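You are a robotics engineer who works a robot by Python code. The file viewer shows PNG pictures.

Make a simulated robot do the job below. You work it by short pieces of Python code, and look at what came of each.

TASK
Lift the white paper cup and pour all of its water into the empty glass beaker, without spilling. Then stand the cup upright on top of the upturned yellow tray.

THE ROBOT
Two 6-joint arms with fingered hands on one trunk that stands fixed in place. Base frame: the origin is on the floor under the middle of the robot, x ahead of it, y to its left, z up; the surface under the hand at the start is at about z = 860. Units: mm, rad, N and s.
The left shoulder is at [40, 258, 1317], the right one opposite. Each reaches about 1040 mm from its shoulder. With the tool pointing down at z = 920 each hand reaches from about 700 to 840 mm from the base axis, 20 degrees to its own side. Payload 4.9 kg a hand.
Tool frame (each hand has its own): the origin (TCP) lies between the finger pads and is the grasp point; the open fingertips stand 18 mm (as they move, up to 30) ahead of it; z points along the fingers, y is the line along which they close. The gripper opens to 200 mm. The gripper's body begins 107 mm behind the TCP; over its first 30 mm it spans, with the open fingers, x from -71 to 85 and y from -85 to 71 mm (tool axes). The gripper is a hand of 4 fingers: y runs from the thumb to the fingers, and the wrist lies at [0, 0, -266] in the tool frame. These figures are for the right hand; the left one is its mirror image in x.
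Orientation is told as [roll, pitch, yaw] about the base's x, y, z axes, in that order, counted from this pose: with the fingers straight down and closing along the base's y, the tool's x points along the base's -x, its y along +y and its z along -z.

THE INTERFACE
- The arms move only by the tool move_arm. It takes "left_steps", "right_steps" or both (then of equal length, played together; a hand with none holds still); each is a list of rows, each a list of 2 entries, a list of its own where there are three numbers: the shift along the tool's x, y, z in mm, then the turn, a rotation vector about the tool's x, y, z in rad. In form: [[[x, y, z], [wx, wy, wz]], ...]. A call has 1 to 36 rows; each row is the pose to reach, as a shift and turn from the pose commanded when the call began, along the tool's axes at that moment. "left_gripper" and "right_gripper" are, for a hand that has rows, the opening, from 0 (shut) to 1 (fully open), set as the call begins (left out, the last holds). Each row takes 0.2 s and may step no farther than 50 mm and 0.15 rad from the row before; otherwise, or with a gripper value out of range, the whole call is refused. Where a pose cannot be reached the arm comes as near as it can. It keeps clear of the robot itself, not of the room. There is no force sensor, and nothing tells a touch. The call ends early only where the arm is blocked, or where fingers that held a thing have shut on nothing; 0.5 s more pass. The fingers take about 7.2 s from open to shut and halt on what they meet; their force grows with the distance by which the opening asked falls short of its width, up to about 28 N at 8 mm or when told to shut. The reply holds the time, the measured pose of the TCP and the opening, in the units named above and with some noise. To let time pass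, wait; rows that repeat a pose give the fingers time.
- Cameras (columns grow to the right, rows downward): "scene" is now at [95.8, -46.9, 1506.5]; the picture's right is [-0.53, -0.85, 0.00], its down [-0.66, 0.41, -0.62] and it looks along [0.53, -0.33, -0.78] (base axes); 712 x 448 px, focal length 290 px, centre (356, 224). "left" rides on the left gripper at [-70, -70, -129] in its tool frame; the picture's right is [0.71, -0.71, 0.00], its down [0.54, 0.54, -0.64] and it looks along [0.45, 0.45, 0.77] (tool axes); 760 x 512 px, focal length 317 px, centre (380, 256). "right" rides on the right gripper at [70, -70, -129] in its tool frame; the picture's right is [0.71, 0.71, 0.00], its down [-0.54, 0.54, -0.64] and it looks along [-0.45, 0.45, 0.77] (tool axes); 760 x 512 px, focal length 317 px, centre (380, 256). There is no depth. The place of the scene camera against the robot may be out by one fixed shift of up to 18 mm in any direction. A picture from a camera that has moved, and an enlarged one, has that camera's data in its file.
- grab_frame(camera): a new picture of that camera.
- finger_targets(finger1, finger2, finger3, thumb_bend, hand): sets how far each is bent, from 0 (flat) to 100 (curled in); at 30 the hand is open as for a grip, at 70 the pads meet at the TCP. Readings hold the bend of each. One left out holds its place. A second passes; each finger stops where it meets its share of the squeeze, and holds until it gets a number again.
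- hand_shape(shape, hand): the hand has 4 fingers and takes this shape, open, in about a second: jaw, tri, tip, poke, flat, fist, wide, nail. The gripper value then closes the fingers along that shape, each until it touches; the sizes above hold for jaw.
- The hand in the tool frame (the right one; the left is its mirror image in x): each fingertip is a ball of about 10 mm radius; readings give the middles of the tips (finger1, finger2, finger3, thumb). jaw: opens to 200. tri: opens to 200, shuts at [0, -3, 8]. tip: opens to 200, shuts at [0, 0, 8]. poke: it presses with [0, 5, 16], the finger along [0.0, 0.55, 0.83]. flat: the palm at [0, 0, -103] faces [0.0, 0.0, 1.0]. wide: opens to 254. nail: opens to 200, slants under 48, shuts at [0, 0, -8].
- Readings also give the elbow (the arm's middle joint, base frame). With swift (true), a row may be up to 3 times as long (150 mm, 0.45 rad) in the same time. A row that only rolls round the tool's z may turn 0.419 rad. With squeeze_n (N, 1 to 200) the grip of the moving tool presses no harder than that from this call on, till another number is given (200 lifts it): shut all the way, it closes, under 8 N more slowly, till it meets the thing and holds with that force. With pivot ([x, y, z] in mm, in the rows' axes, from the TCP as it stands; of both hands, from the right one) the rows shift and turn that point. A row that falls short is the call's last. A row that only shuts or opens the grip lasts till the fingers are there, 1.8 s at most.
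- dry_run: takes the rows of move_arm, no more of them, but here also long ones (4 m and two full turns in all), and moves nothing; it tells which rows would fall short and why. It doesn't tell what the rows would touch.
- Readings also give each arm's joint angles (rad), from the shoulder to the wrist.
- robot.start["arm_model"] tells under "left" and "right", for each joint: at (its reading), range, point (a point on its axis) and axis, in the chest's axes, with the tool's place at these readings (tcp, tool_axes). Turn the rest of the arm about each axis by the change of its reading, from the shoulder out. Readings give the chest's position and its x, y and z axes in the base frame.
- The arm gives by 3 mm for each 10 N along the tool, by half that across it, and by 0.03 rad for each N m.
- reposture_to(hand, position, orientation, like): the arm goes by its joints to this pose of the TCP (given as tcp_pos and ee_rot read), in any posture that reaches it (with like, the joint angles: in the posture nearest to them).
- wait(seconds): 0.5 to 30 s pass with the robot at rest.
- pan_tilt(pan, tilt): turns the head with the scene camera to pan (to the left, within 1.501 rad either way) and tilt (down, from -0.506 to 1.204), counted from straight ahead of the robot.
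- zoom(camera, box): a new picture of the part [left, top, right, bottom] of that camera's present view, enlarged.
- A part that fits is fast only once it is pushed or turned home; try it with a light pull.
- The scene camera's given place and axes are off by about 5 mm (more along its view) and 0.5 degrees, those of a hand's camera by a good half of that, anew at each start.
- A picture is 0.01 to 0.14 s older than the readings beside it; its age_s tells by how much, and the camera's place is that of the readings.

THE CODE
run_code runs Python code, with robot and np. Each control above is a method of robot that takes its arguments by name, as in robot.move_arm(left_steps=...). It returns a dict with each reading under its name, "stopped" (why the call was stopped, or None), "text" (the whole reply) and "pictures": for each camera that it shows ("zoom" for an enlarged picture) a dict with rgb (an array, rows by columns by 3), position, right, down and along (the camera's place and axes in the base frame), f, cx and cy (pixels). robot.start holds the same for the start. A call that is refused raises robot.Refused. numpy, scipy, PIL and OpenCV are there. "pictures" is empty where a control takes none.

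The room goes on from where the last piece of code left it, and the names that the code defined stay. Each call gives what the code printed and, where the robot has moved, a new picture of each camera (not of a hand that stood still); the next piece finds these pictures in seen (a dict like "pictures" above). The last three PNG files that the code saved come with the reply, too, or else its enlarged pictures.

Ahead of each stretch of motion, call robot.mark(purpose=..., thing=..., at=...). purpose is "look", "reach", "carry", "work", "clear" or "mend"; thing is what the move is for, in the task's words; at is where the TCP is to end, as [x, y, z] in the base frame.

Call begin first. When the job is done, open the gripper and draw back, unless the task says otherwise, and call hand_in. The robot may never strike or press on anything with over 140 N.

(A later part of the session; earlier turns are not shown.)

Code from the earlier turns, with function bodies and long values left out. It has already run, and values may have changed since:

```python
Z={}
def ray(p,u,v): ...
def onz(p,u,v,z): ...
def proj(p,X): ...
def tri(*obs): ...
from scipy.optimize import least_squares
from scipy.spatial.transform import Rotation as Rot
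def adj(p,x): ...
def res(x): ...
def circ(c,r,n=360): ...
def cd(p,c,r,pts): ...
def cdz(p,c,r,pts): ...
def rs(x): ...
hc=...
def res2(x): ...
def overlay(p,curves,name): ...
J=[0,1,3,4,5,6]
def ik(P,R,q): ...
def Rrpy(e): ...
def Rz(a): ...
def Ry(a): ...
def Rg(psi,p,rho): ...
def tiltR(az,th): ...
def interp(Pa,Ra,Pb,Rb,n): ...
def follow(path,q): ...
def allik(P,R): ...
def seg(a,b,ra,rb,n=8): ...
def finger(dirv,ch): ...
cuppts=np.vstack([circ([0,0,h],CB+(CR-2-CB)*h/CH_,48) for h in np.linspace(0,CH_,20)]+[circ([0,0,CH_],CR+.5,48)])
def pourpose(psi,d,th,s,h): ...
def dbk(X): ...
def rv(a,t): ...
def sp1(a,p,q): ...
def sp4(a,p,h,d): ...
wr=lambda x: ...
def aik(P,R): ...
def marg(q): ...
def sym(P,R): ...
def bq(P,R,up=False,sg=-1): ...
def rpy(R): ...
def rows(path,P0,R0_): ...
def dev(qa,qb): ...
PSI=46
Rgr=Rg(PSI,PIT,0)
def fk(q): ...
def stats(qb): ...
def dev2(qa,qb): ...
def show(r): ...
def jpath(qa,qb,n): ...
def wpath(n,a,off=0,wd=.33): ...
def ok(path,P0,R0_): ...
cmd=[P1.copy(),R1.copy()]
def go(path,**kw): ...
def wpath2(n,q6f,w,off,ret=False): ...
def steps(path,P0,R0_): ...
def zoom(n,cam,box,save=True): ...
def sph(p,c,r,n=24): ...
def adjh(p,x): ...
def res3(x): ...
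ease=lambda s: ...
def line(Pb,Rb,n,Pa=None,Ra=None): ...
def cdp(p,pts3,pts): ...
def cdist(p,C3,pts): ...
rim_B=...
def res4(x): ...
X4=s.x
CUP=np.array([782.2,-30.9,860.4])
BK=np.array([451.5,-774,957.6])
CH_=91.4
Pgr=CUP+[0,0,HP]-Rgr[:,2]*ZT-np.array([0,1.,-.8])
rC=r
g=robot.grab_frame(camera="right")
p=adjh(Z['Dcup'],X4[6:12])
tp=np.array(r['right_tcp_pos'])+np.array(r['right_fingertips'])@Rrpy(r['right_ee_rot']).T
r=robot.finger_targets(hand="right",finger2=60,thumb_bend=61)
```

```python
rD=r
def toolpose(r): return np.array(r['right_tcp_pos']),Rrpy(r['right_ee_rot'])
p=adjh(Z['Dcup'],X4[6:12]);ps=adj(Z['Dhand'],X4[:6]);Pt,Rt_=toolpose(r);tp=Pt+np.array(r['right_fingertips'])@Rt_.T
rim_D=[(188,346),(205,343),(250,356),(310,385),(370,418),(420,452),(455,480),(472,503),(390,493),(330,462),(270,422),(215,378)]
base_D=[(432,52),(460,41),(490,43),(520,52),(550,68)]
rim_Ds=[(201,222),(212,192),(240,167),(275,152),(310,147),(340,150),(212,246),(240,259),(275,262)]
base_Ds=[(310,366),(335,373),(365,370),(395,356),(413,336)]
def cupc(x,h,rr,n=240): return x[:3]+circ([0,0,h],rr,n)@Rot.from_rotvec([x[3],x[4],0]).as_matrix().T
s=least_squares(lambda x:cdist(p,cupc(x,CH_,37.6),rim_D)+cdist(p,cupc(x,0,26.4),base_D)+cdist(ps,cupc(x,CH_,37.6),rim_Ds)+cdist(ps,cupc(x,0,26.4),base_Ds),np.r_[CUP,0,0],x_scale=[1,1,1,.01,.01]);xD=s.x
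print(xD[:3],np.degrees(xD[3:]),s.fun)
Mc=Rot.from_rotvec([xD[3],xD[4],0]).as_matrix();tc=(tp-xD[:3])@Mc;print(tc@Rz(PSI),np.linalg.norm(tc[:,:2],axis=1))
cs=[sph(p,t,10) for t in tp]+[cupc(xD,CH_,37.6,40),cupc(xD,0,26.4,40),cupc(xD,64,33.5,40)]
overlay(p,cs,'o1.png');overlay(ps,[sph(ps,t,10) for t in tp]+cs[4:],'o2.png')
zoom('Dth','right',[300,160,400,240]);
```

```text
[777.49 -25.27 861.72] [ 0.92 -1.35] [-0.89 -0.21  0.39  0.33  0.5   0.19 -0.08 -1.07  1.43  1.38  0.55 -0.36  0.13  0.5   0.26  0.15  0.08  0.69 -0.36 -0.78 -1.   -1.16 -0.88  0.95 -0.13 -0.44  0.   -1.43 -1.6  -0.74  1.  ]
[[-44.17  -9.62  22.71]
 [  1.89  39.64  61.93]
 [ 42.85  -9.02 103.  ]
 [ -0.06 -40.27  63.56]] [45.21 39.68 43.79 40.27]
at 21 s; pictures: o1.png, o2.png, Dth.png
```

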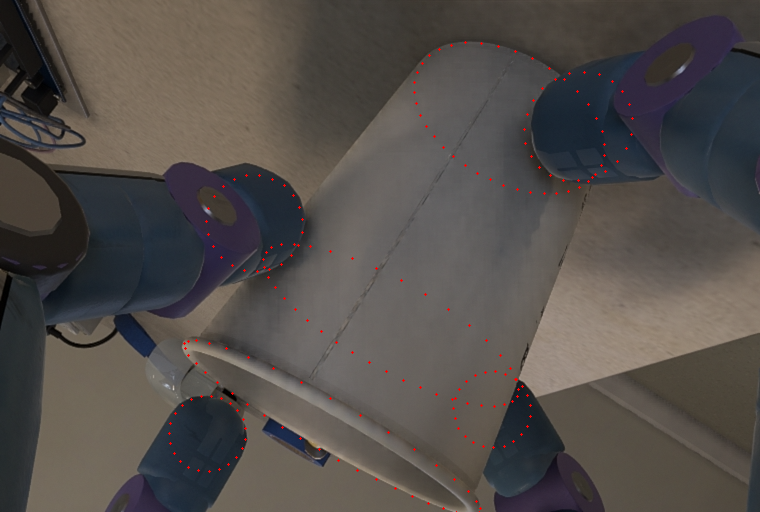

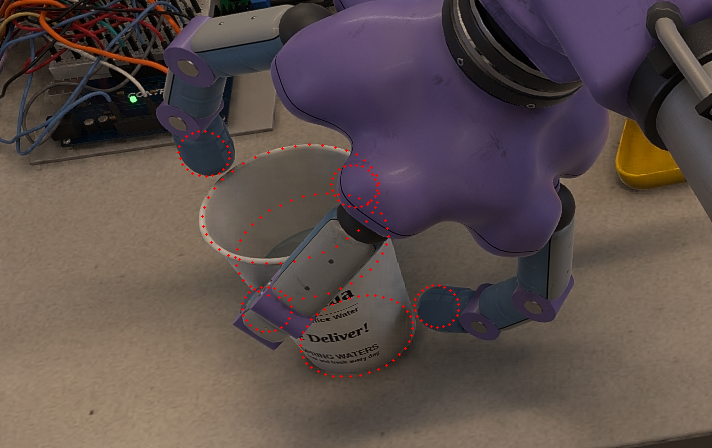

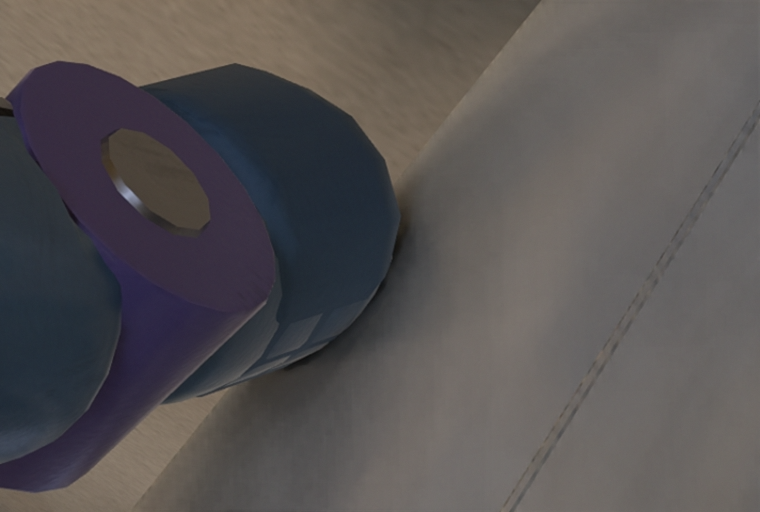

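```python
robot.mark(purpose="carry",thing="white paper cup",at=(Pgr+[0,0,20]).tolist())
r=go(line(Pgr+[0,0,20],Rgr,6));show(r);rE=r
zoom('Ecup','right',[250,100,520,330]);zoom('Ehand','scene',[180,150,270,225]);
```

```text
t 22.6 stopped None err [-0.77 -0.03  0.44] [-1.  0.  1.] q [0.567, -0.18, 0.0, 1.372, 0.841, -1.613, -1.813]
{'stopped': None, 'time': 22.6, 'right_tcp_pos': [777.5, -36.0, 951.3], 'right_ee_rot': [-0.001, -0.784, 0.805], 'right_opening': 53.8, 'right_shape': 'fingers', 'right_bend': [50.0, 54.0, 51.0, 61.0], 'right_fingertips': [[60.5, -0.1, 7.4], [-0.5, 48.7, 11.2], [-57.9, 0.8, 8.7], [-0.3, -33.8, 8.2]], 'right_joint angles': [0.567, -0.18, 0.0, 1.372, 0.841, -1.613, -1.813], 'right_elbow': [265.7, -189.1, 1026.3], "right joints allow a turn about the tool's z of": [4.712, -1.047]}
at 23 s; pictures: scene, right, Ecup.png, Ehand.png
```

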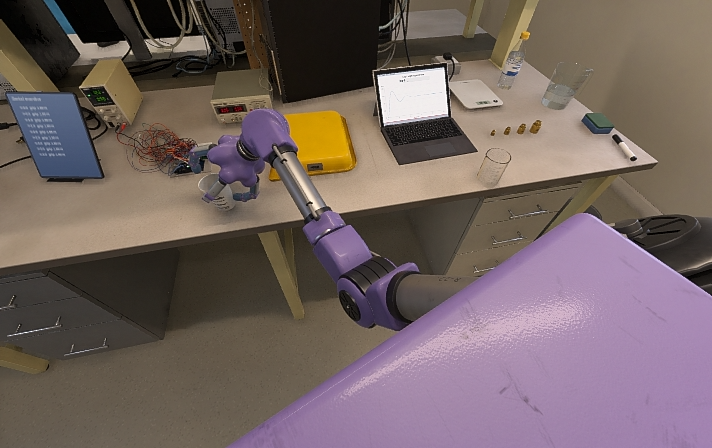

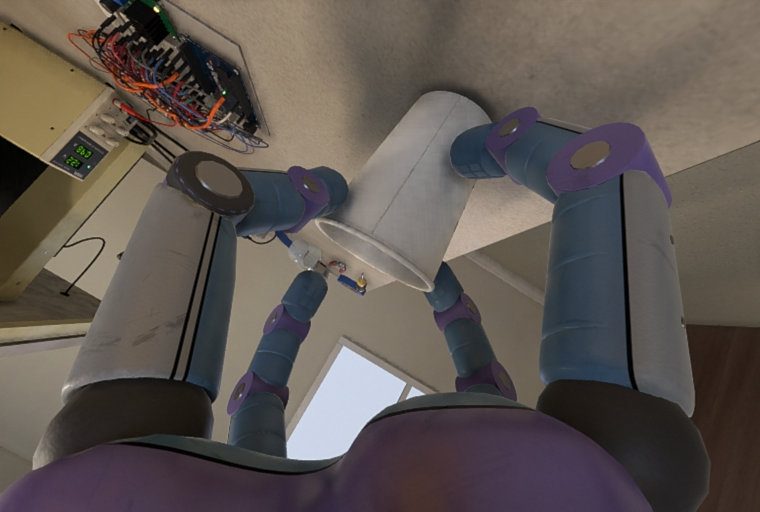

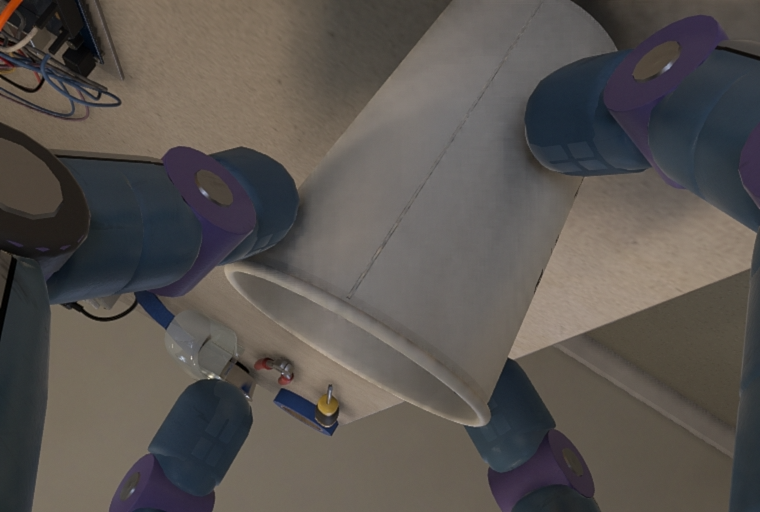

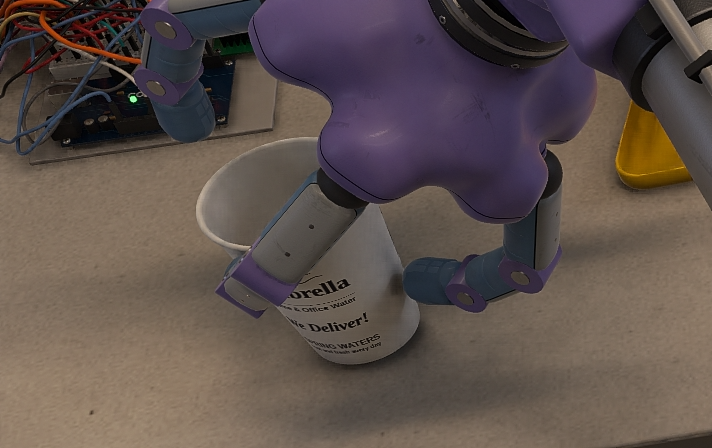

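```python
p=adjh(Z['Ecup'],X4[6:12]);ps=adj(Z['Ehand'],X4[:6]);Pt,Rt_=toolpose(r);tp=Pt+np.array(r['right_fingertips'])@Rt_.T
rim_E=[(229,271),(245,267),(290,281),(350,311),(410,347),(460,384),(485,412),(475,422),(430,409),(370,380),(310,343),(255,303)]
rim_Es=[(198,212),(210,183),(240,158),(275,144),(310,139),(210,237),(240,249)]
base_Es=[(320,357),(345,364),(375,360),(400,346),(417,325)]
s=least_squares(lambda x:cdist(p,cupc(x,CH_,37.6),rim_E)+cdist(ps,cupc(x,CH_,37.6),rim_Es)+cdist(ps,cupc(x,0,26.4),base_Es),xD+[0,0,5,0,0],x_scale=[1,1,1,.01,.01]);xE=s.x
print(xE[:3],np.degrees(xE[3:]),s.fun)
Mc=Rot.from_rotvec([xE[3],xE[4],0]).as_matrix();tc=(tp-xE[:3])@Mc;print(tc@Rz(PSI),np.linalg.norm(tc[:,:2],axis=1))
cs=[sph(p,t,10) for t in tp]+[cupc(xE,CH_,37.6,40),cupc(xE,0,26.4,40),cupc(xE,64,33.5,40)]
overlay(p,cs,'o1.png')
zoom('Eth','right',[290,160,390,240]);zoom('Ef2','right',[400,240,490,320]);
```

```text
[777.35 -31.48 865.61] [-3.49  1.02] [-1.39 -1.35 -0.46 -0.17  0.1   0.13 -0.33 -0.64 -0.1   0.13 -0.05 -0.13  0.07 -0.16 -0.9  -1.8  -2.25 -0.8  -1.35  0.08 -1.13 -0.96 -1.   -0.74]
[[-42.81  -4.52  35.27]
 [  0.62  43.13  79.54]
 [ 37.18  -5.94 122.57]
 [ -1.56 -39.39  79.03]] [43.05 43.13 37.65 39.43]
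at 23 s; pictures: o1.png, Eth.png, Ef2.png
```

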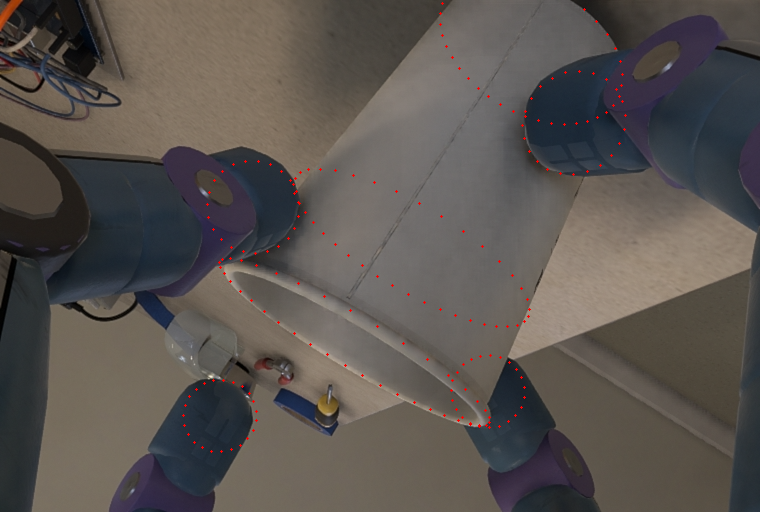

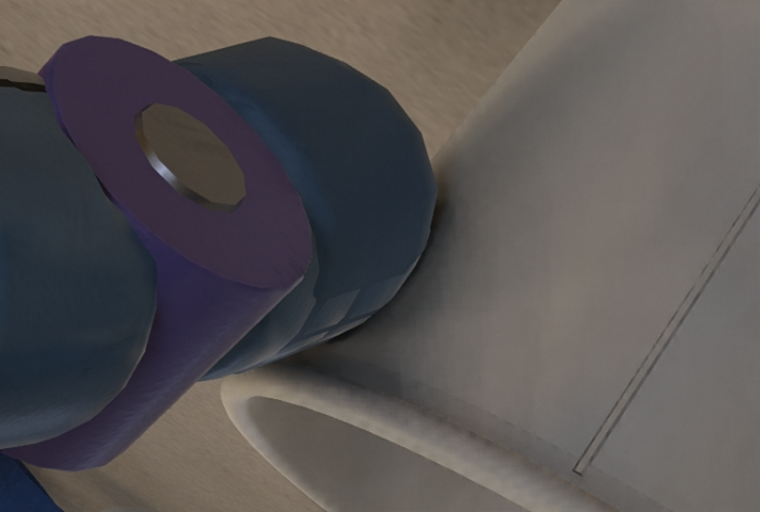

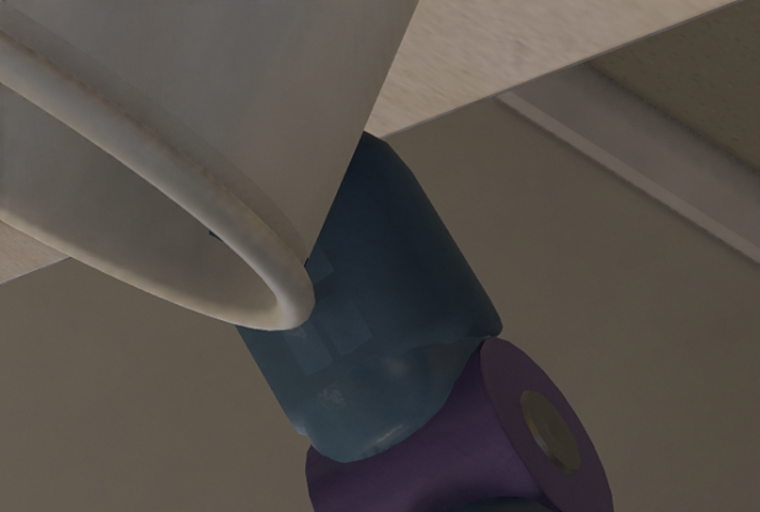

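```python
robot.mark(purpose="mend",thing="white paper cup",at=Pgr.tolist())
r=go(line(Pgr,Rgr,6),squeeze_n=12);show(r)
r=robot.finger_targets(hand="right",finger2=64);show(r)
zoom('Fcup','right',[250,100,520,330]);zoom('Fhand','scene',[180,150,270,225]);
```

```text
t 24.3 stopped None err [-0.07  0.27  1.04] [-1.  1.  2.] q [0.553, -0.176, 0.0, 1.34, 0.831, -1.562, -1.854]
{'stopped': None, 'time': 24.3, 'right_tcp_pos': [778.2, -35.7, 931.9], 'right_ee_rot': [0.0, -0.784, 0.805], 'right_opening': 53.2, 'right_shape': 'fingers', 'right_bend': [50.0, 55.0, 51.0, 62.0], 'right_fingertips': [[60.5, -0.1, 7.4], [-1.3, 46.2, 10.2], [-56.9, -0.5, 8.3], [-0.3, -31.8, 8.9]], 'right_joint angles': [0.553, -0.176, 0.0, 1.34, 0.831, -1.562, -1.854], 'right_elbow': [258.5, -192.7, 1021.4], "right joints allow a turn about the tool's z of": [4.712, -1.047]}
{'stopped': None, 'time': 25.3, 'right_tcp_pos': [778.6, -36.0, 932.2], 'right_ee_rot': [-0.001, -0.784, 0.805], 'right_opening': 52.3, 'right_shape': 'fingers', 'right_bend': [50.0, 54.0, 51.0, 62.0], 'right_fingertips': [[60.5, -0.1, 7.4], [-0.1, 47.1, 12.8], [-56.9, -0.5, 8.3], [0.7, -30.8, 7.5]], 'right_joint angles': [0.555, -0.175, 0.0, 1.34, 0.831, -1.562, -1.854], 'right_elbow': [258.5, -192.7, 1021.4]}
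at 25 s; pictures: scene, right, Fcup.png, Fhand.png
```

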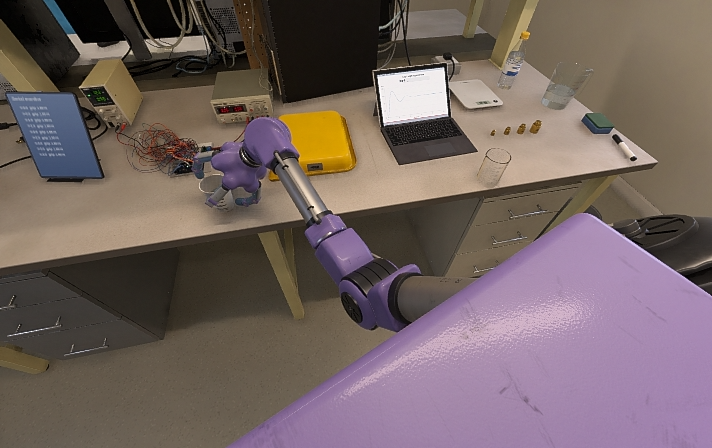

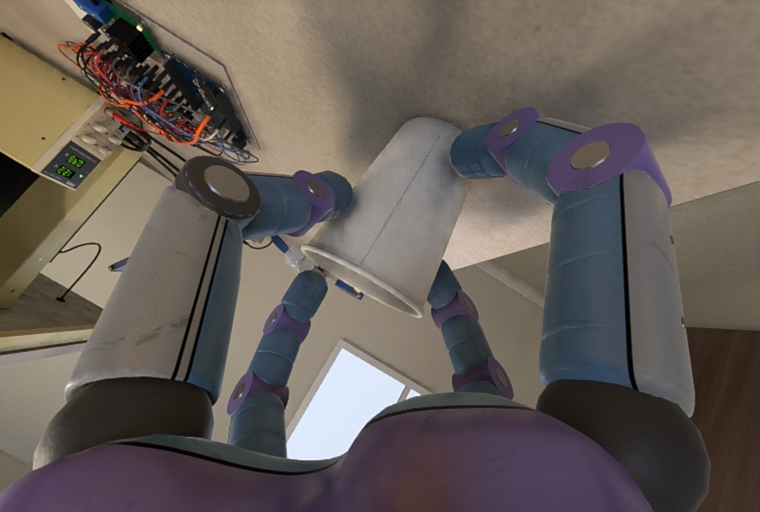

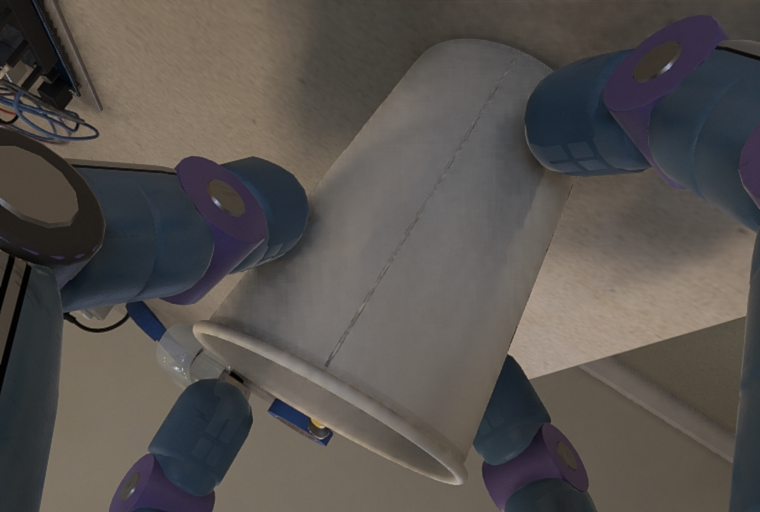

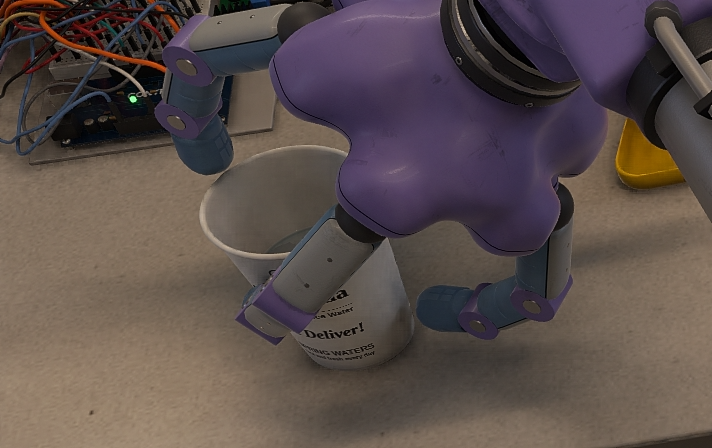

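```python
rF=r
p=adjh(Z['Fcup'],X4[6:12]);ps=adj(Z['Fhand'],X4[:6]);Pt,Rt_=toolpose(r);tp=Pt+np.array(r['right_fingertips'])@Rt_.T
zoom('Frim','right',[285,225,445,335]);zoom('Frims','scene',[192,168,246,216]);zoom('Ff2','right',[400,240,560,420]);
```

```text
at 25 s; pictures: Frim.png, Frims.png, Ff2.png
```

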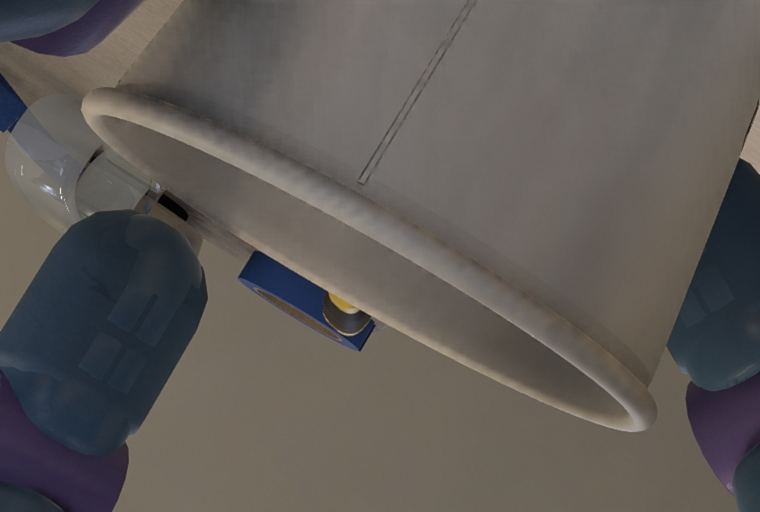

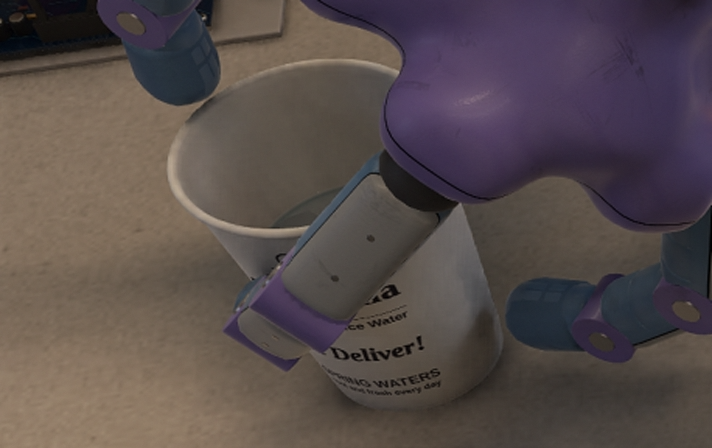

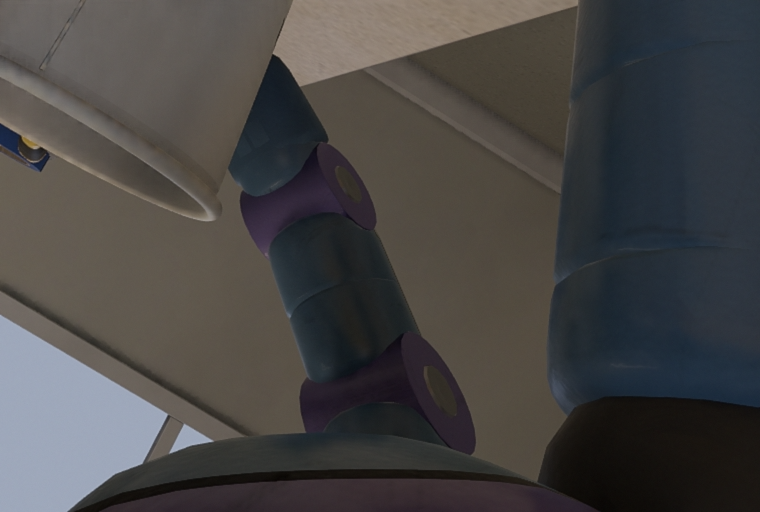

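```python
p=adjh(Z['Frim'],X4[6:12]);ps=adj(Z['Frims'],X4[:6])
rim_F=[(91,106),(112,100),(160,115),(240,150),(340,203),(440,260),(540,323),(610,374),(642,412),(620,420),(560,402),(480,367),(400,325),(300,267),(220,217),(140,163)]
rim_Fs=[(171,162),(180,132),(235,86),(275,69),(325,62),(380,66),(181,196),(215,223),(255,233),(295,233)]
def ell(x):
    t=np.linspace(0,2*np.pi,240);L=np.stack([x[5]*np.cos(t),x[6]*np.sin(t),0*t],1)@Rz(PSI).T
    return x[:3]+L@Rot.from_rotvec([x[3],x[4],0]).as_matrix().T
def fitell(obs,x0):
    s=least_squares(lambda x:sum((cdist(p,ell(x),pts) for p,pts in obs),[]),x0,x_scale=[1,1,1,.01,.01,1,1]);return s.x,np.std(s.fun)
x0=np.r_[778,-26,952,0,0,37.6,37.6]
print('F',fitell([(p,rim_F),(ps,rim_Fs)],x0))
print('D',fitell([(adjh(Z['Dcup'],X4[6:12]),rim_D),(adj(Z['Dhand'],X4[:6]),rim_Ds)],x0))
print('E',fitell([(adjh(Z['Ecup'],X4[6:12]),rim_E),(adj(Z['Ehand'],X4[:6]),rim_Es)],x0))
print('B',fitell([(adjh(Z['Bcup'],X4[6:12]),rim_B),(adj(Z['Chand'],X4[:6]),[(209,207),(222,175),(250,153),(290,139),(330,137),(218,232),(245,247),(280,251)])],x0))
for nm,rr in dict(C=rC,D=rD,E=rE,F=rF).items(): print(nm,rr['right_fingertips'],rr['right_opening'])
print(rF['text'])
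```

```text
F (array([778.23, -26.22, 952.02,  -0.02,  -0.01,  38.59,  34.73]), np.float64(0.2033759580725946))
D (array([774.65, -25.8 , 953.45,   0.04,  -0.01,  36.43,  37.7 ]), np.float64(0.2944755643818587))
E (array([778.51, -25.03, 956.68,  -0.06,   0.02,  37.21,  35.23]), np.float64(0.12799803330485754))
B (array([782.81, -30.44, 951.59,  -0.  ,   0.01,  38.16,  37.27]), np.float64(0.27311474152415904))
C [[62.4, -0.9, 7.8], [0.3, 62.8, 7.6], [-63.2, 0.0, 7.6], [0.0, -62.9, 9.2]] 105.1
D [[60.5, -0.1, 7.4], [0.2, 49.3, 10.7], [-57.9, 0.8, 8.7], [0.3, -30.6, 7.8]] 52.9
E [[60.5, -0.1, 7.4], [-0.5, 48.7, 11.2], [-57.9, 0.8, 8.7], [-0.3, -33.8, 8.2]] 53.8
F [[60.5, -0.1, 7.4], [-0.1, 47.1, 12.8], [-56.9, -0.5, 8.3], [0.7, -30.8, 7.5]] 52.3
time: 25.3
left_tcp_pos: [443.0, 405.5, 1199.2]
left_ee_rot: [-0.001, -0.001, 0.001]
left_opening: 200.2
left_shape: jaw
left_bend: [30.0, 30.0, 30.0, 30.0]
left_fingertips: [[-109.9, -0.1, 7.6], [-0.3, 110.1, 7.6], [110.2, -0.3, 8.6], [-0.4, -110.2, 8.1]]
left_joint angles: [-0.024, 2.395, 0.0, 2.054, -1.222, 1.419, -1.63]
left_elbow: [78.2, 515.3, 1589.0]
right_tcp_pos: [778.6, -36.0, 932.2]
right_ee_rot: [-0.001, -0.784, 0.805]
right_opening: 52.3
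right_shape: fingers
right_bend: [50.0, 54.0, 51.0, 62.0]
right_fingertips: [[60.5, -0.1, 7.4], [-0.1, 47.1, 12.8], [-56.9, -0.5, 8.3], [0.7, -30.8, 7.5]]
right_joint angles: [0.555, -0.175, 0.0, 1.34, 0.831, -1.562, -1.854]
right_elbow: [258.5, -192.7, 1021.4]
chest position: [-0.0, -0.7, 1315.8]
chest axes: [[1.0, -0.0001, 0.0], [0.0001, 1.0, 0.0], [0.0, 0.0, 1.0]]
head pan, tilt: [-0.555, 0.897]
at 25 s; pictures: none, as the robot has not moved
```

```python
robot.mark(purpose="carry",thing="white paper cup",at=(Pgr+[0,0,12]).tolist())
r=go(line(Pgr+[0,0,12],Rgr,6));show(r);rG=r
zoom('Gcup','right',[250,100,520,330]);zoom('Ghand','scene',[180,150,270,225]);zoom('Grim','right',[285,225,445,335]);
```

```text
t 26.7 stopped None err [-0.87  0.47  0.24] [-1.  0.  1.] q [0.564, -0.182, 0.0, 1.358, 0.834, -1.59, -1.831]
{'stopped': None, 'time': 26.7, 'right_tcp_pos': [777.4, -35.5, 943.1], 'right_ee_rot': [-0.001, -0.784, 0.805], 'right_opening': 52.1, 'right_shape': 'fingers', 'right_bend': [50.0, 54.0, 51.0, 62.0], 'right_fingertips': [[60.5, -0.1, 7.4], [0.6, 47.2, 12.5], [-56.9, -0.5, 8.3], [0.8, -30.4, 7.7]], 'right_joint angles': [0.564, -0.182, 0.0, 1.358, 0.834, -1.59, -1.831], 'right_elbow': [262.1, -191.8, 1024.9], "right joints allow a turn about the tool's z of": [4.712, -1.047]}
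at 27 s; pictures: scene, right, Gcup.png, Ghand.png, Grim.png
```

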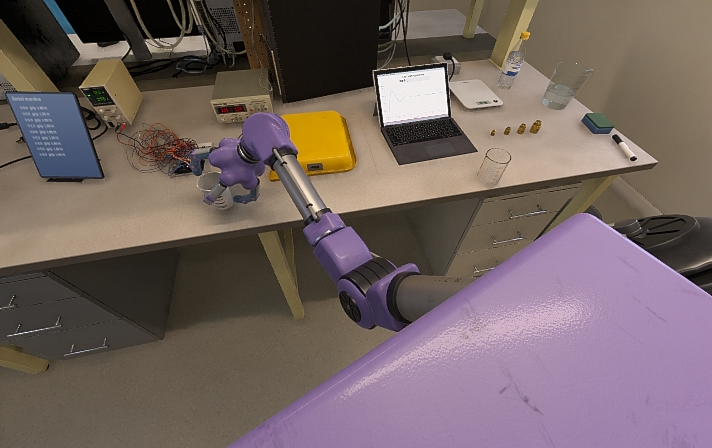

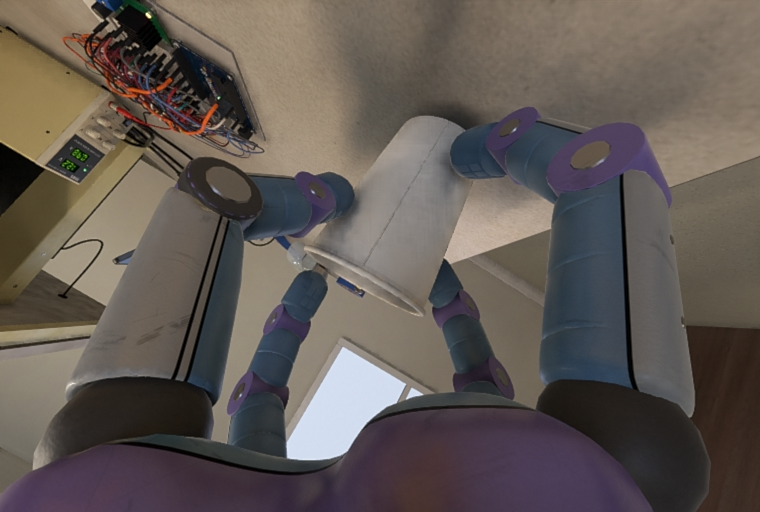

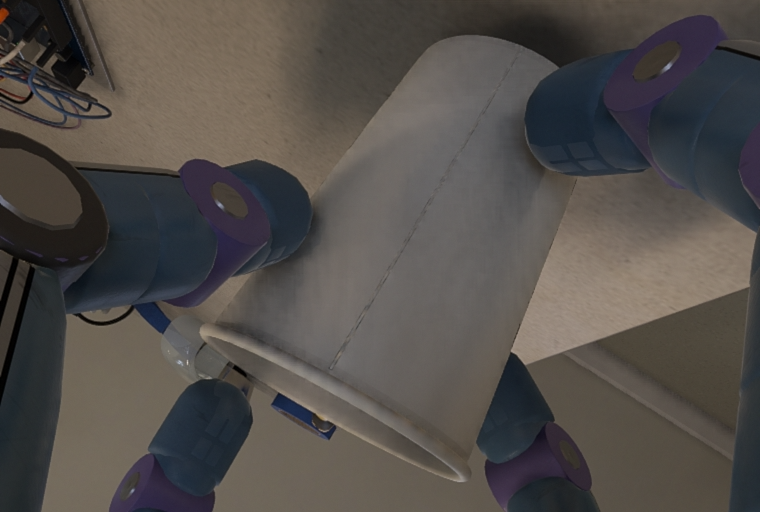

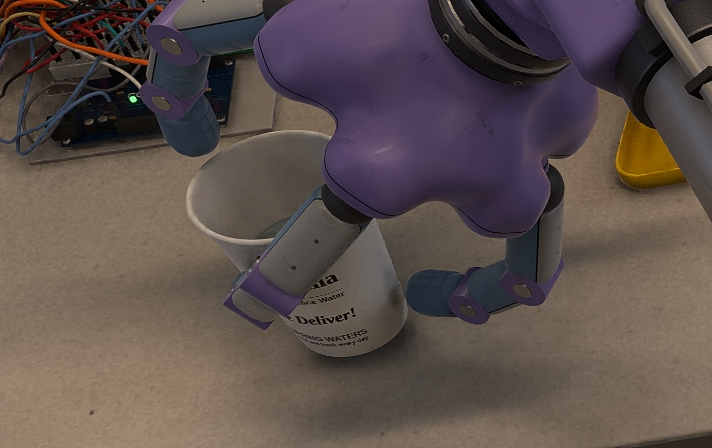

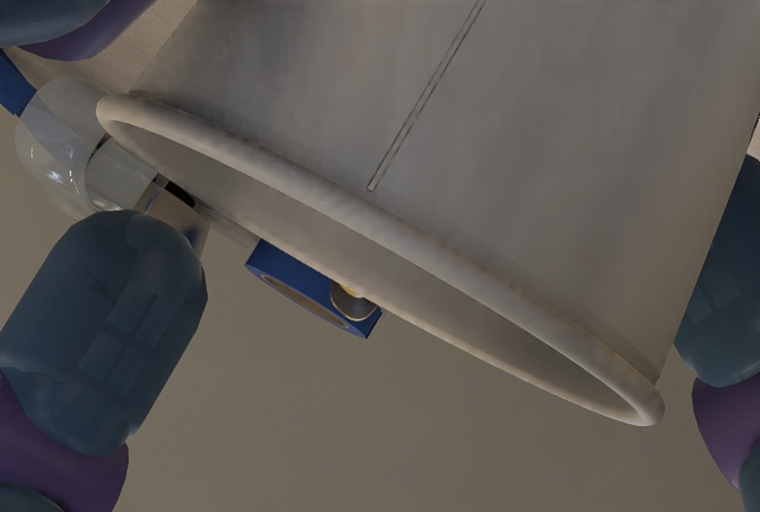

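```python
rim_G=[(106,111),(128,103),(175,117),(250,151),(350,204),(450,261),(550,323),(620,372),(651,406),(630,414),(570,397),(490,362),(410,320),(310,262),(230,213),(150,160)]
rim_Gs=[(188,202),(200,172),(228,149),(260,136),(295,131),(325,134),(198,224),(225,239),(260,242)]
base_Gs=[(308,350),(335,357),(362,354),(388,341),(405,320)]
pg=adjh(Z['Grim'],X4[6:12]);pgs=adj(Z['Ghand'],X4[:6]);pgc=adjh(Z['Gcup'],X4[6:12])
base_G=[(438,43),(465,35),(495,37),(525,47),(552,63)]
def basec(x):
    M=Rot.from_rotvec([x[3],x[4],0]).as_matrix();return x[:3]+circ([0,0,-CH_],26.4,240)@M.T
s=least_squares(lambda x:cdist(pg,ell(x),rim_G)+cdist(pgs,ell(x),rim_Gs)+cdist(pgs,basec(x),base_Gs)+cdist(pgc,basec(x),base_G),x0+[0,0,12,0,0,0,0],x_scale=[1,1,1,.01,.01,1,1]);xG=s.x
print(xG,np.degrees(xG[3:5]),np.std(s.fun))
Pt,Rt_=toolpose(rG);Mc=Rot.from_rotvec([xG[3],xG[4],0]).as_matrix()@Rz(PSI)
cR=Rt_.T@Mc;cP=Rt_.T@(xG[:3]-Pt);print(cR,cP)   # cup frame (origin rim centre) in the tool frame
EA,EB=xG[5]+1.5,xG[6]+1.5
HAND=finger((0,1),[(55,-114),(78,-51),(63,-11),(47,12)])+finger((0,-1),[(55,-114),(73,-50),(52,-13),(30.5,8)])+finger((1,0),[(55,-114),(86,-54),(77,-15),(60,8)])+finger((-1,0),[(55,-114),(85,-54),(74,-15),(57,8)])
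HAND+=[(np.array([70,-70,-129.]),30),(np.array([0,0,-140.]),75)]
HPt=np.array([h[0] for h in HAND]);HR=np.array([h[1] for h in HAND])
for u,v in [(228,184),(318,191)]:
    o,d=ray(hc,u,v);print([o+d*(x-o[0])/d[0] for x in(11,13)])
def cup2tool(Pc_,Mc_): R=Mc_@cR.T;return Pc_-R@cP,R
def pour(psi,d,th,s,h,lat=0):
    az=psi+d;u=Rz(az)[:,0];M=tiltR(az,th)@Rz(psi);c,sn=np.cos(np.radians(d)),np.sin(np.radians(d))
    lipl=np.array([EA*EA*c,EB*EB*sn,0])/np.hypot(EA*c,EB*sn)
    return cup2tool(BK+u*s+Rz(az)[:,1]*lat+[0,0,h]-M@lipl,M)
def clear(P,R):
    return (dbk(P+HPt@R.T)-HR).min(),dbk(P+(cP+(cuppts-[0,0,CH_])@cR.T)@R.T).min()
for d in(-90,-80,-72,-65):
  for s_ in(-14,-20):
    row=[]
    for th in(30,40,50,60,70,80,90,100,110,120):
        for h in range(0,120):
            if min(clear(*pour(-130,d,th,s_,h)))>8:break
        row.append((th,h))
    print(d,s_,row)
```

```text
[776.94 -23.7  963.73  -0.02  -0.02  36.99  34.7 ] [-1.37 -0.92] 0.6454339580171035
[[-0.7   0.02 -0.71]
 [-0.    1.    0.03]
 [ 0.71  0.02 -0.7 ]] [-20.36   8.51  -8.83]
[array([ 11.  , -70.71, -48.56]), array([ 13.  , -70.69, -51.29])]
[array([ 11.  , -44.91, -18.74]), array([ 13.  , -45.76, -22.48])]
-90 -14 [(30, 45), (40, 46), (50, 49), (60, 54), (70, 59), (80, 64), (90, 67), (100, 68), (110, 67), (120, 63)]
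-90 -20 [(30, 44), (40, 46), (50, 49), (60, 54), (70, 60), (80, 64), (90, 67), (100, 67), (110, 65), (120, 59)]
-80 -14 [(30, 45), (40, 43), (50, 44), (60, 45), (70, 47), (80, 48), (90, 49), (100, 48), (110, 45), (120, 40)]
-80 -20 [(30, 43), (40, 43), (50, 44), (60, 45), (70, 47), (80, 47), (90, 47), (100, 45), (110, 41), (120, 33)]
-72 -14 [(30, 45), (40, 40), (50, 41), (60, 40), (70, 39), (80, 37), (90, 35), (100, 32), (110, 29), (120, 29)]
-72 -20 [(30, 42), (40, 40), (50, 40), (60, 39), (70, 37), (80, 35), (90, 32), (100, 28), (110, 23), (120, 33)]
-65 -14 [(30, 45), (40, 37), (50, 35), (60, 33), (70, 31), (80, 28), (90, 25), (100, 21), (110, 22), (120, 32)]
-65 -20 [(30, 40), (40, 36), (50, 33), (60, 31), (70, 28), (80, 24), (90, 20), (100, 15), (110, 24), (120, 35)]
at 27 s; pictures: none, as the robot has not moved
```

```python
HAND=finger((0,1),[(55,-114),(78,-51),(63,-11),(47,12)])+finger((0,-1),[(55,-114),(72,-50),(47,-16),(30.5,8)])+finger((1,0),[(55,-114),(86,-54),(77,-15),(60,8)])+finger((-1,0),[(55,-114),(85,-54),(74,-15),(57,8)])
HAND+=[(np.array([70,-70,-129.]),30),(np.array([0,0,-140.]),75)]
HPt=np.array([h[0] for h in HAND]);HR=np.array([h[1] for h in HAND])
D=-72;PS0=-122;TH0=35
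Pe,Re=pour(PS0,D,TH0,-35,58);Ce=Pe+Re@cP
Ca=cmd[0]+cmd[1]@cP;Ma=cmd[1]@cR;w0=Rot.from_matrix(Ma@Rz(PSI).T).as_rotvec()
print(Ca,Ce)
def bez(Pts,s):
    Pts=[np.array(p,float) for p in Pts]
    while len(Pts)>1: Pts=[a+(b-a)*s for a,b in zip(Pts,Pts[1:])]
    return Pts[0]
def trap(n,a=.3):
    t=(np.arange(n)+.5)/n;v=np.sin(np.pi/2*np.clip(np.minimum(t,1-t)/a,0,1))**1.5;return np.cumsum(v)/v.sum()
def carry(n):
    o=[]
    for i,s_ in enumerate(trap(n)):
        C=bez([Ca,Ca+[0,-10,170],[800,-380,1090],[660,-790,1070],Ce],s_)
        psi=PSI+(PS0-PSI)*s_**1.25;th=TH0*ease(np.clip(((i+1)/n-.6)/.4,0,1))
        o.append(cup2tool(C,Rot.from_rotvec(w0*(1-s_)).as_matrix()@tiltR(psi+D,th)@Rz(psi)))
    return o
path=carry(36)
for (P,R),st in zip(path,steps(path,*cmd)):
    q=bq(P,R);print(P.round(),q[J],st,fk(q)[2][5].round(),np.round(clear(P,R)))
print(robot.dry_run(right_steps=rows(path,*cmd))['text'])
```

```text
[777.81 -24.19 963.5 ] [ 514.74 -788.35 1036.49]
[778. -36. 943.] [ 0.56 -0.18  1.36  0.84 -1.59 -1.83] [0.5 0. ] [ 648. -171. 1131.] [586. 742.]
[778. -36. 946.] [ 0.56 -0.18  1.36  0.84 -1.6  -1.82] [2.57 0.  ] [ 647. -171. 1134.] [586. 742.]
[778. -37. 951.] [ 0.56 -0.18  1.38  0.83 -1.61 -1.8 ] [5.31 0.01] [ 646. -171. 1139.] [585. 741.]
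[778. -38. 959.] [ 0.56 -0.19  1.4   0.82 -1.62 -1.78] [8.27 0.02] [ 643. -170. 1147.] [584. 740.]
[778. -41. 970.] [ 0.56 -0.19  1.42  0.81 -1.64 -1.74] [11.14  0.03] [ 640. -169. 1158.] [581. 738.]
[778. -47. 983.] [ 0.56 -0.2   1.46  0.78 -1.66 -1.68] [13.83  0.04] [ 634. -170. 1170.] [577. 733.]
[777. -56. 996.] [ 0.56 -0.2   1.5   0.76 -1.68 -1.62] [16.5   0.05] [ 627. -171. 1183.] [570. 726.]
[ 776.  -70. 1010.] [ 0.55 -0.2   1.55  0.72 -1.7  -1.55] [19.42  0.07] [ 619. -175. 1197.] [560. 714.]
[ 776.  -89. 1023.] [ 0.55 -0.19  1.6   0.69 -1.71 -1.47] [22.74  0.08] [ 610. -182. 1209.] [546. 698.]
[ 774. -113. 1034.] [ 0.54 -0.18  1.64  0.65 -1.73 -1.39] [26.25  0.09] [ 601. -191. 1220.] [530. 678.]
[ 772. -141. 1043.] [ 0.53 -0.16  1.69  0.62 -1.75 -1.3 ] [29.5   0.09] [ 592. -202. 1229.] [511. 654.]
[ 769. -172. 1051.] [ 0.52 -0.12  1.73  0.6  -1.77 -1.21] [32.19  0.1 ] [ 584. -216. 1236.] [490. 627.]
[ 765. -206. 1056.] [ 0.51 -0.08  1.76  0.57 -1.79 -1.12] [34.71  0.1 ] [ 576. -231. 1241.] [468. 596.]
[ 760. -242. 1060.] [ 0.51 -0.03  1.79  0.56 -1.8  -1.02] [36.99  0.11] [ 569. -248. 1245.] [444. 563.]
[ 754. -281. 1063.] [ 0.5   0.03  1.81  0.54 -1.82 -0.92] [38.97  0.11] [ 564. -267. 1248.] [420. 527.]
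[ 747. -321. 1064.] [ 0.49  0.09  1.82  0.54 -1.84 -0.81] [40.59  0.11] [ 559. -286. 1249.] [396. 490.]
[ 739. -362. 1064.] [ 0.48  0.16  1.83  0.53 -1.86 -0.7 ] [41.84  0.11] [ 556. -306. 1249.] [371. 451.]
[ 730. -403. 1064.] [ 0.48  0.23  1.83  0.53 -1.89 -0.58] [42.69  0.12] [ 554. -328. 1248.] [347. 412.]
[ 719. -445. 1062.] [ 0.47  0.3   1.82  0.54 -1.91 -0.46] [43.13  0.12] [ 554. -350. 1247.] [323. 372.]
[ 708. -487. 1060.] [ 0.46  0.37  1.8   0.55 -1.94 -0.35] [43.14  0.12] [ 555. -372. 1245.] [293. 332.]
[ 695. -527. 1058.] [ 0.46  0.43  1.77  0.55 -1.97 -0.23] [42.73  0.12] [ 557. -396. 1243.] [261. 293.]
[ 681. -567. 1055.] [ 0.46  0.49  1.73  0.56 -2.   -0.11] [41.86  0.12] [ 560. -419. 1240.] [230. 255.]
[ 666. -604. 1051.] [ 0.46  0.55  1.69  0.59 -2.03  0.01] [40.33  0.13] [ 563. -445. 1237.] [201. 220.]
[ 650. -639. 1047.] [ 0.46  0.61  1.65  0.62 -2.06  0.14] [38.4   0.13] [ 564. -472. 1235.] [174. 188.]
[ 634. -671. 1043.] [ 0.46  0.66  1.61  0.66 -2.08  0.27] [36.16  0.14] [ 563. -499. 1233.] [147. 159.]
[ 617. -700. 1039.] [ 0.45  0.72  1.57  0.7  -2.09  0.41] [33.58  0.14] [ 561. -525. 1231.] [123. 133.]
[ 601. -724. 1035.] [ 0.44  0.77  1.54  0.74 -2.1   0.56] [30.06  0.14] [ 557. -547. 1228.] [101. 110.]
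[ 584. -744. 1031.] [ 0.42  0.81  1.52  0.78 -2.11  0.7 ] [25.76  0.14] [ 551. -565. 1225.] [82. 91.]
[ 569. -759. 1027.] [ 0.39  0.85  1.52  0.81 -2.12  0.84] [21.21  0.13] [ 544. -579. 1221.] [67. 75.]
[ 556. -768. 1024.] [ 0.36  0.88  1.52  0.84 -2.12  0.98] [16.84  0.12] [ 536. -587. 1217.] [55. 62.]
[ 545. -774. 1021.] [ 0.33  0.91  1.53  0.86 -2.12  1.1 ] [12.91  0.1 ] [ 529. -591. 1213.] [45. 53.]
[ 536. -778. 1019.] [ 0.29  0.94  1.55  0.88 -2.11  1.21] [9.47 0.08] [ 522. -592. 1209.] [39. 46.]
[ 530. -779. 1018.] [ 0.26  0.96  1.57  0.89 -2.1   1.29] [6.46 0.07] [ 516. -592. 1205.] [34. 41.]
[ 527. -780. 1017.] [ 0.24  0.98  1.59  0.89 -2.09  1.35] [3.84 0.05] [ 511. -591. 1203.] [31. 38.]
[ 525. -780. 1016.] [ 0.22  0.99  1.6   0.89 -2.08  1.38] [1.69 0.03] [ 508. -590. 1201.] [30. 37.]
[ 525. -780. 1016.] [ 0.21  1.    1.6   0.89 -2.07  1.39] [0.26 0.01] [ 507. -589. 1200.] [30. 37.]
every row is in reach
right fingertips at the last pose, as now bent (base frame): [[570.0, -756.0, 984.0], [558.0, -812.0, 1034.0], [483.0, -815.0, 1037.0], [505.0, -772.0, 994.0]]
at 27 s; pictures: scene
```

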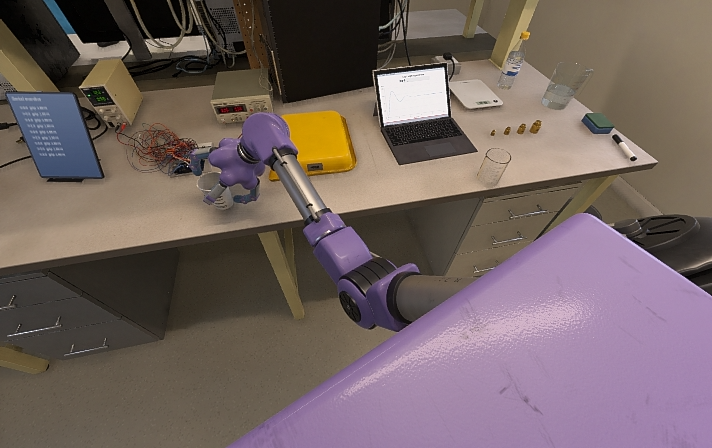

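```python
TH0=32
Pe,Re=pour(PS0,D,TH0,-35,60);Ce=Pe+Re@cP
def carry(n):
    o=[]
    for i,s_ in enumerate(trap(n)):
        C=bez([Ca,Ca+[0,-30,170],[800,-390,1090],[660,-790,1070],Ce],s_)
        psi=PSI+(PS0-PSI)*s_**1.25;th=TH0*ease(np.clip(((i+1)/n-.6)/.4,0,1))
        o.append(cup2tool(C,Rot.from_rotvec(w0*(1-s_)).as_matrix()@tiltR(psi+D,th)@Rz(psi)))
    return o
path=carry(36);print(steps(path,*cmd).max(0))
if ok(path,*cmd)=='Y':
    robot.mark(purpose="carry",thing="white paper cup",at=Pe.tolist())
    r=go(path);show(r);rH=r
    zoom('Hcup','right',[250,100,520,330]);zoom('Hhand','scene',[445,105,545,195]);zoom('Hrim','right',[285,225,445,335]);
```

```text
[42.35  0.14]
t 34.3 stopped None err [-0.99 -1.07  2.42] [2. 4. 2.] q [0.262, 0.965, 0.0, 1.569, 0.901, -2.135, 1.347]
{'stopped': None, 'time': 34.3, 'right_tcp_pos': [523.8, -781.5, 1018.9], 'right_ee_rot': [0.639, -0.5, -2.525], 'right_opening': 52.1, 'right_shape': 'fingers', 'right_bend': [50.0, 54.0, 51.0, 62.0], 'right_fingertips': [[60.5, -0.1, 7.4], [0.6, 47.2, 12.5], [-56.9, -0.5, 8.3], [0.8, -30.4, 7.7]], 'right_joint angles': [0.262, 0.965, 0.0, 1.569, 0.901, -2.135, 1.347], 'right_elbow': [126.9, -563.3, 1119.3], "right joints allow a turn about the tool's z of": [1.571, -4.363]}
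at 35 s; pictures: scene, right, Hcup.png, Hhand.png, Hrim.png
```

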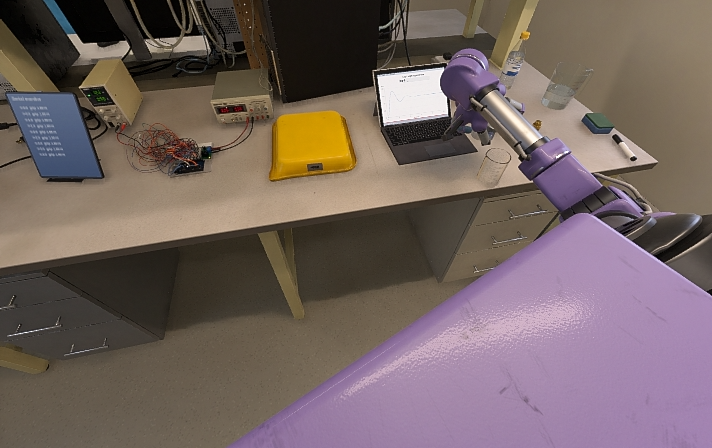

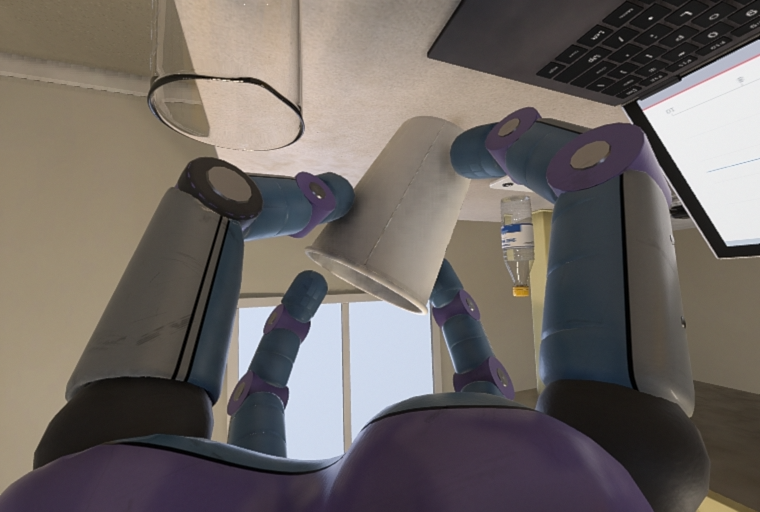

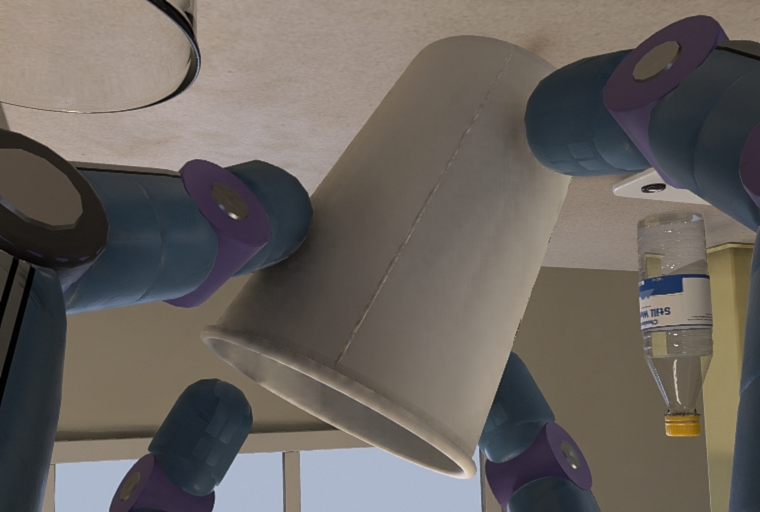

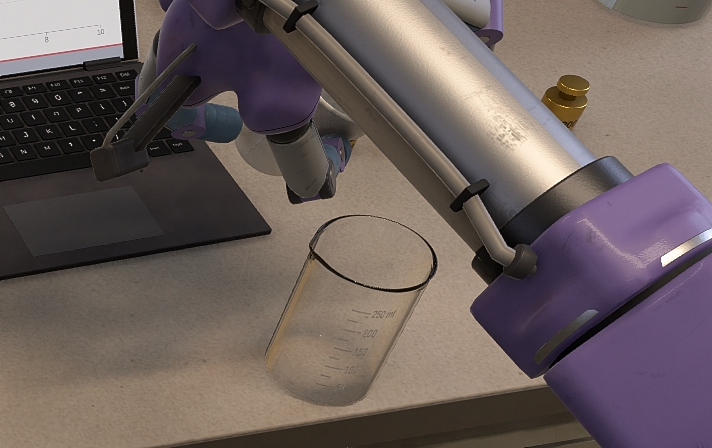

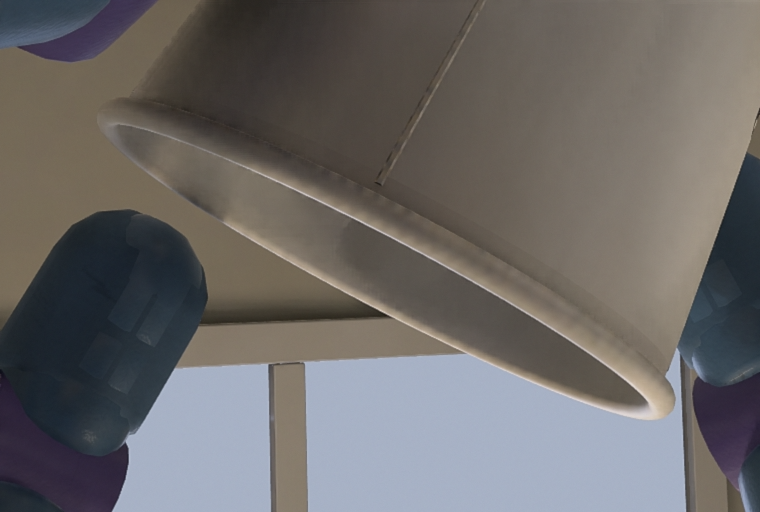

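```python
zoom('Hbk','right',[120,0,340,165])
def intool(p,r):
    Pt,Rt_=toolpose(r);q=adjh(p,X4[6:12]);q['position']=Rt_.T@(q['position']-Pt)
    for k in('right','down','along'):q[k]=Rt_.T@q[k]
    return q
HC=intool(Z['Grim'],rG)
def T(p): q=dict(HC);q.update(f=p['f'],cx=p['cx'],cy=p['cy'],rgb=p['rgb']);return q
PC=cP+cR@[0,0,-28.];cR0=cR.copy();print(PC)
tt=np.linspace(0,2*np.pi,240)
def cupT(x):
    M=cR0@Rot.from_rotvec([x[3],x[4],0]).as_matrix();C=PC+x[:3]+M@[0,0,28.]
    return C,M,C+np.stack([x[5]*np.cos(tt),x[6]*np.sin(tt),0*tt],1)@M.T,C+circ([0,0,-CH_],26.4,240)@M.T
def fitT(pr,rim,pb,base):
    def f(x):
        C,M,a,b=cupT(x);return np.r_[np.array(cdist(T(pr),a,rim)+cdist(T(pb),b,base))/.3,x[:3]/[3,1,3],(x[5]-37.8)/.7,(x[6]-35)/1.5]
    s=least_squares(f,[0,0,0,0,0,37.6,35],x_scale=[1,1,1,.01,.01,1,1]);x=s.x
    print('shift(cup axes)',cR0.T@x[:3],'turn',np.degrees(x[3:5]),'ab',x[5:],'rms',round(np.std(s.fun)*.3,2));return x
xg=fitT(Z['Grim'],rim_G,Z['Gcup'],base_G)
rim_H=[(107,120),(130,111),(180,122),(255,153),(350,200),(450,255),(550,313),(625,363),(661,398),(640,409),(580,396),(500,364),(420,324),(320,270),(240,224),(150,166)]
base_H=[(432,45),(460,35),(490,37),(520,47),(548,62)]
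xh=fitT(Z['Hrim'],rim_H,Z['Hcup'],base_H)
for x in(xg,xh):
    C,M,a,b=cupT(x);print(np.linalg.norm(a-[-56.9,-.5,8.3],axis=1).min())
p=adjh(Z['Hbk'],X4[6:12]);overlay(p,[circ(BK,34.7,50)],'o1.png')
```

```text
[-0.48  7.74 10.86]
shift(cup axes) [ 1.09  1.3  -0.57] turn [0.36 0.56] ab [37.86 35.04] rms 0.25
shift(cup axes) [ 1.63  1.78 -0.79] turn [-0.63 -0.4 ] ab [37.98 35.3 ] rms 0.31
14.643040236508607
14.0726408782481
at 35 s; pictures: Hbk.png, o1.png
```

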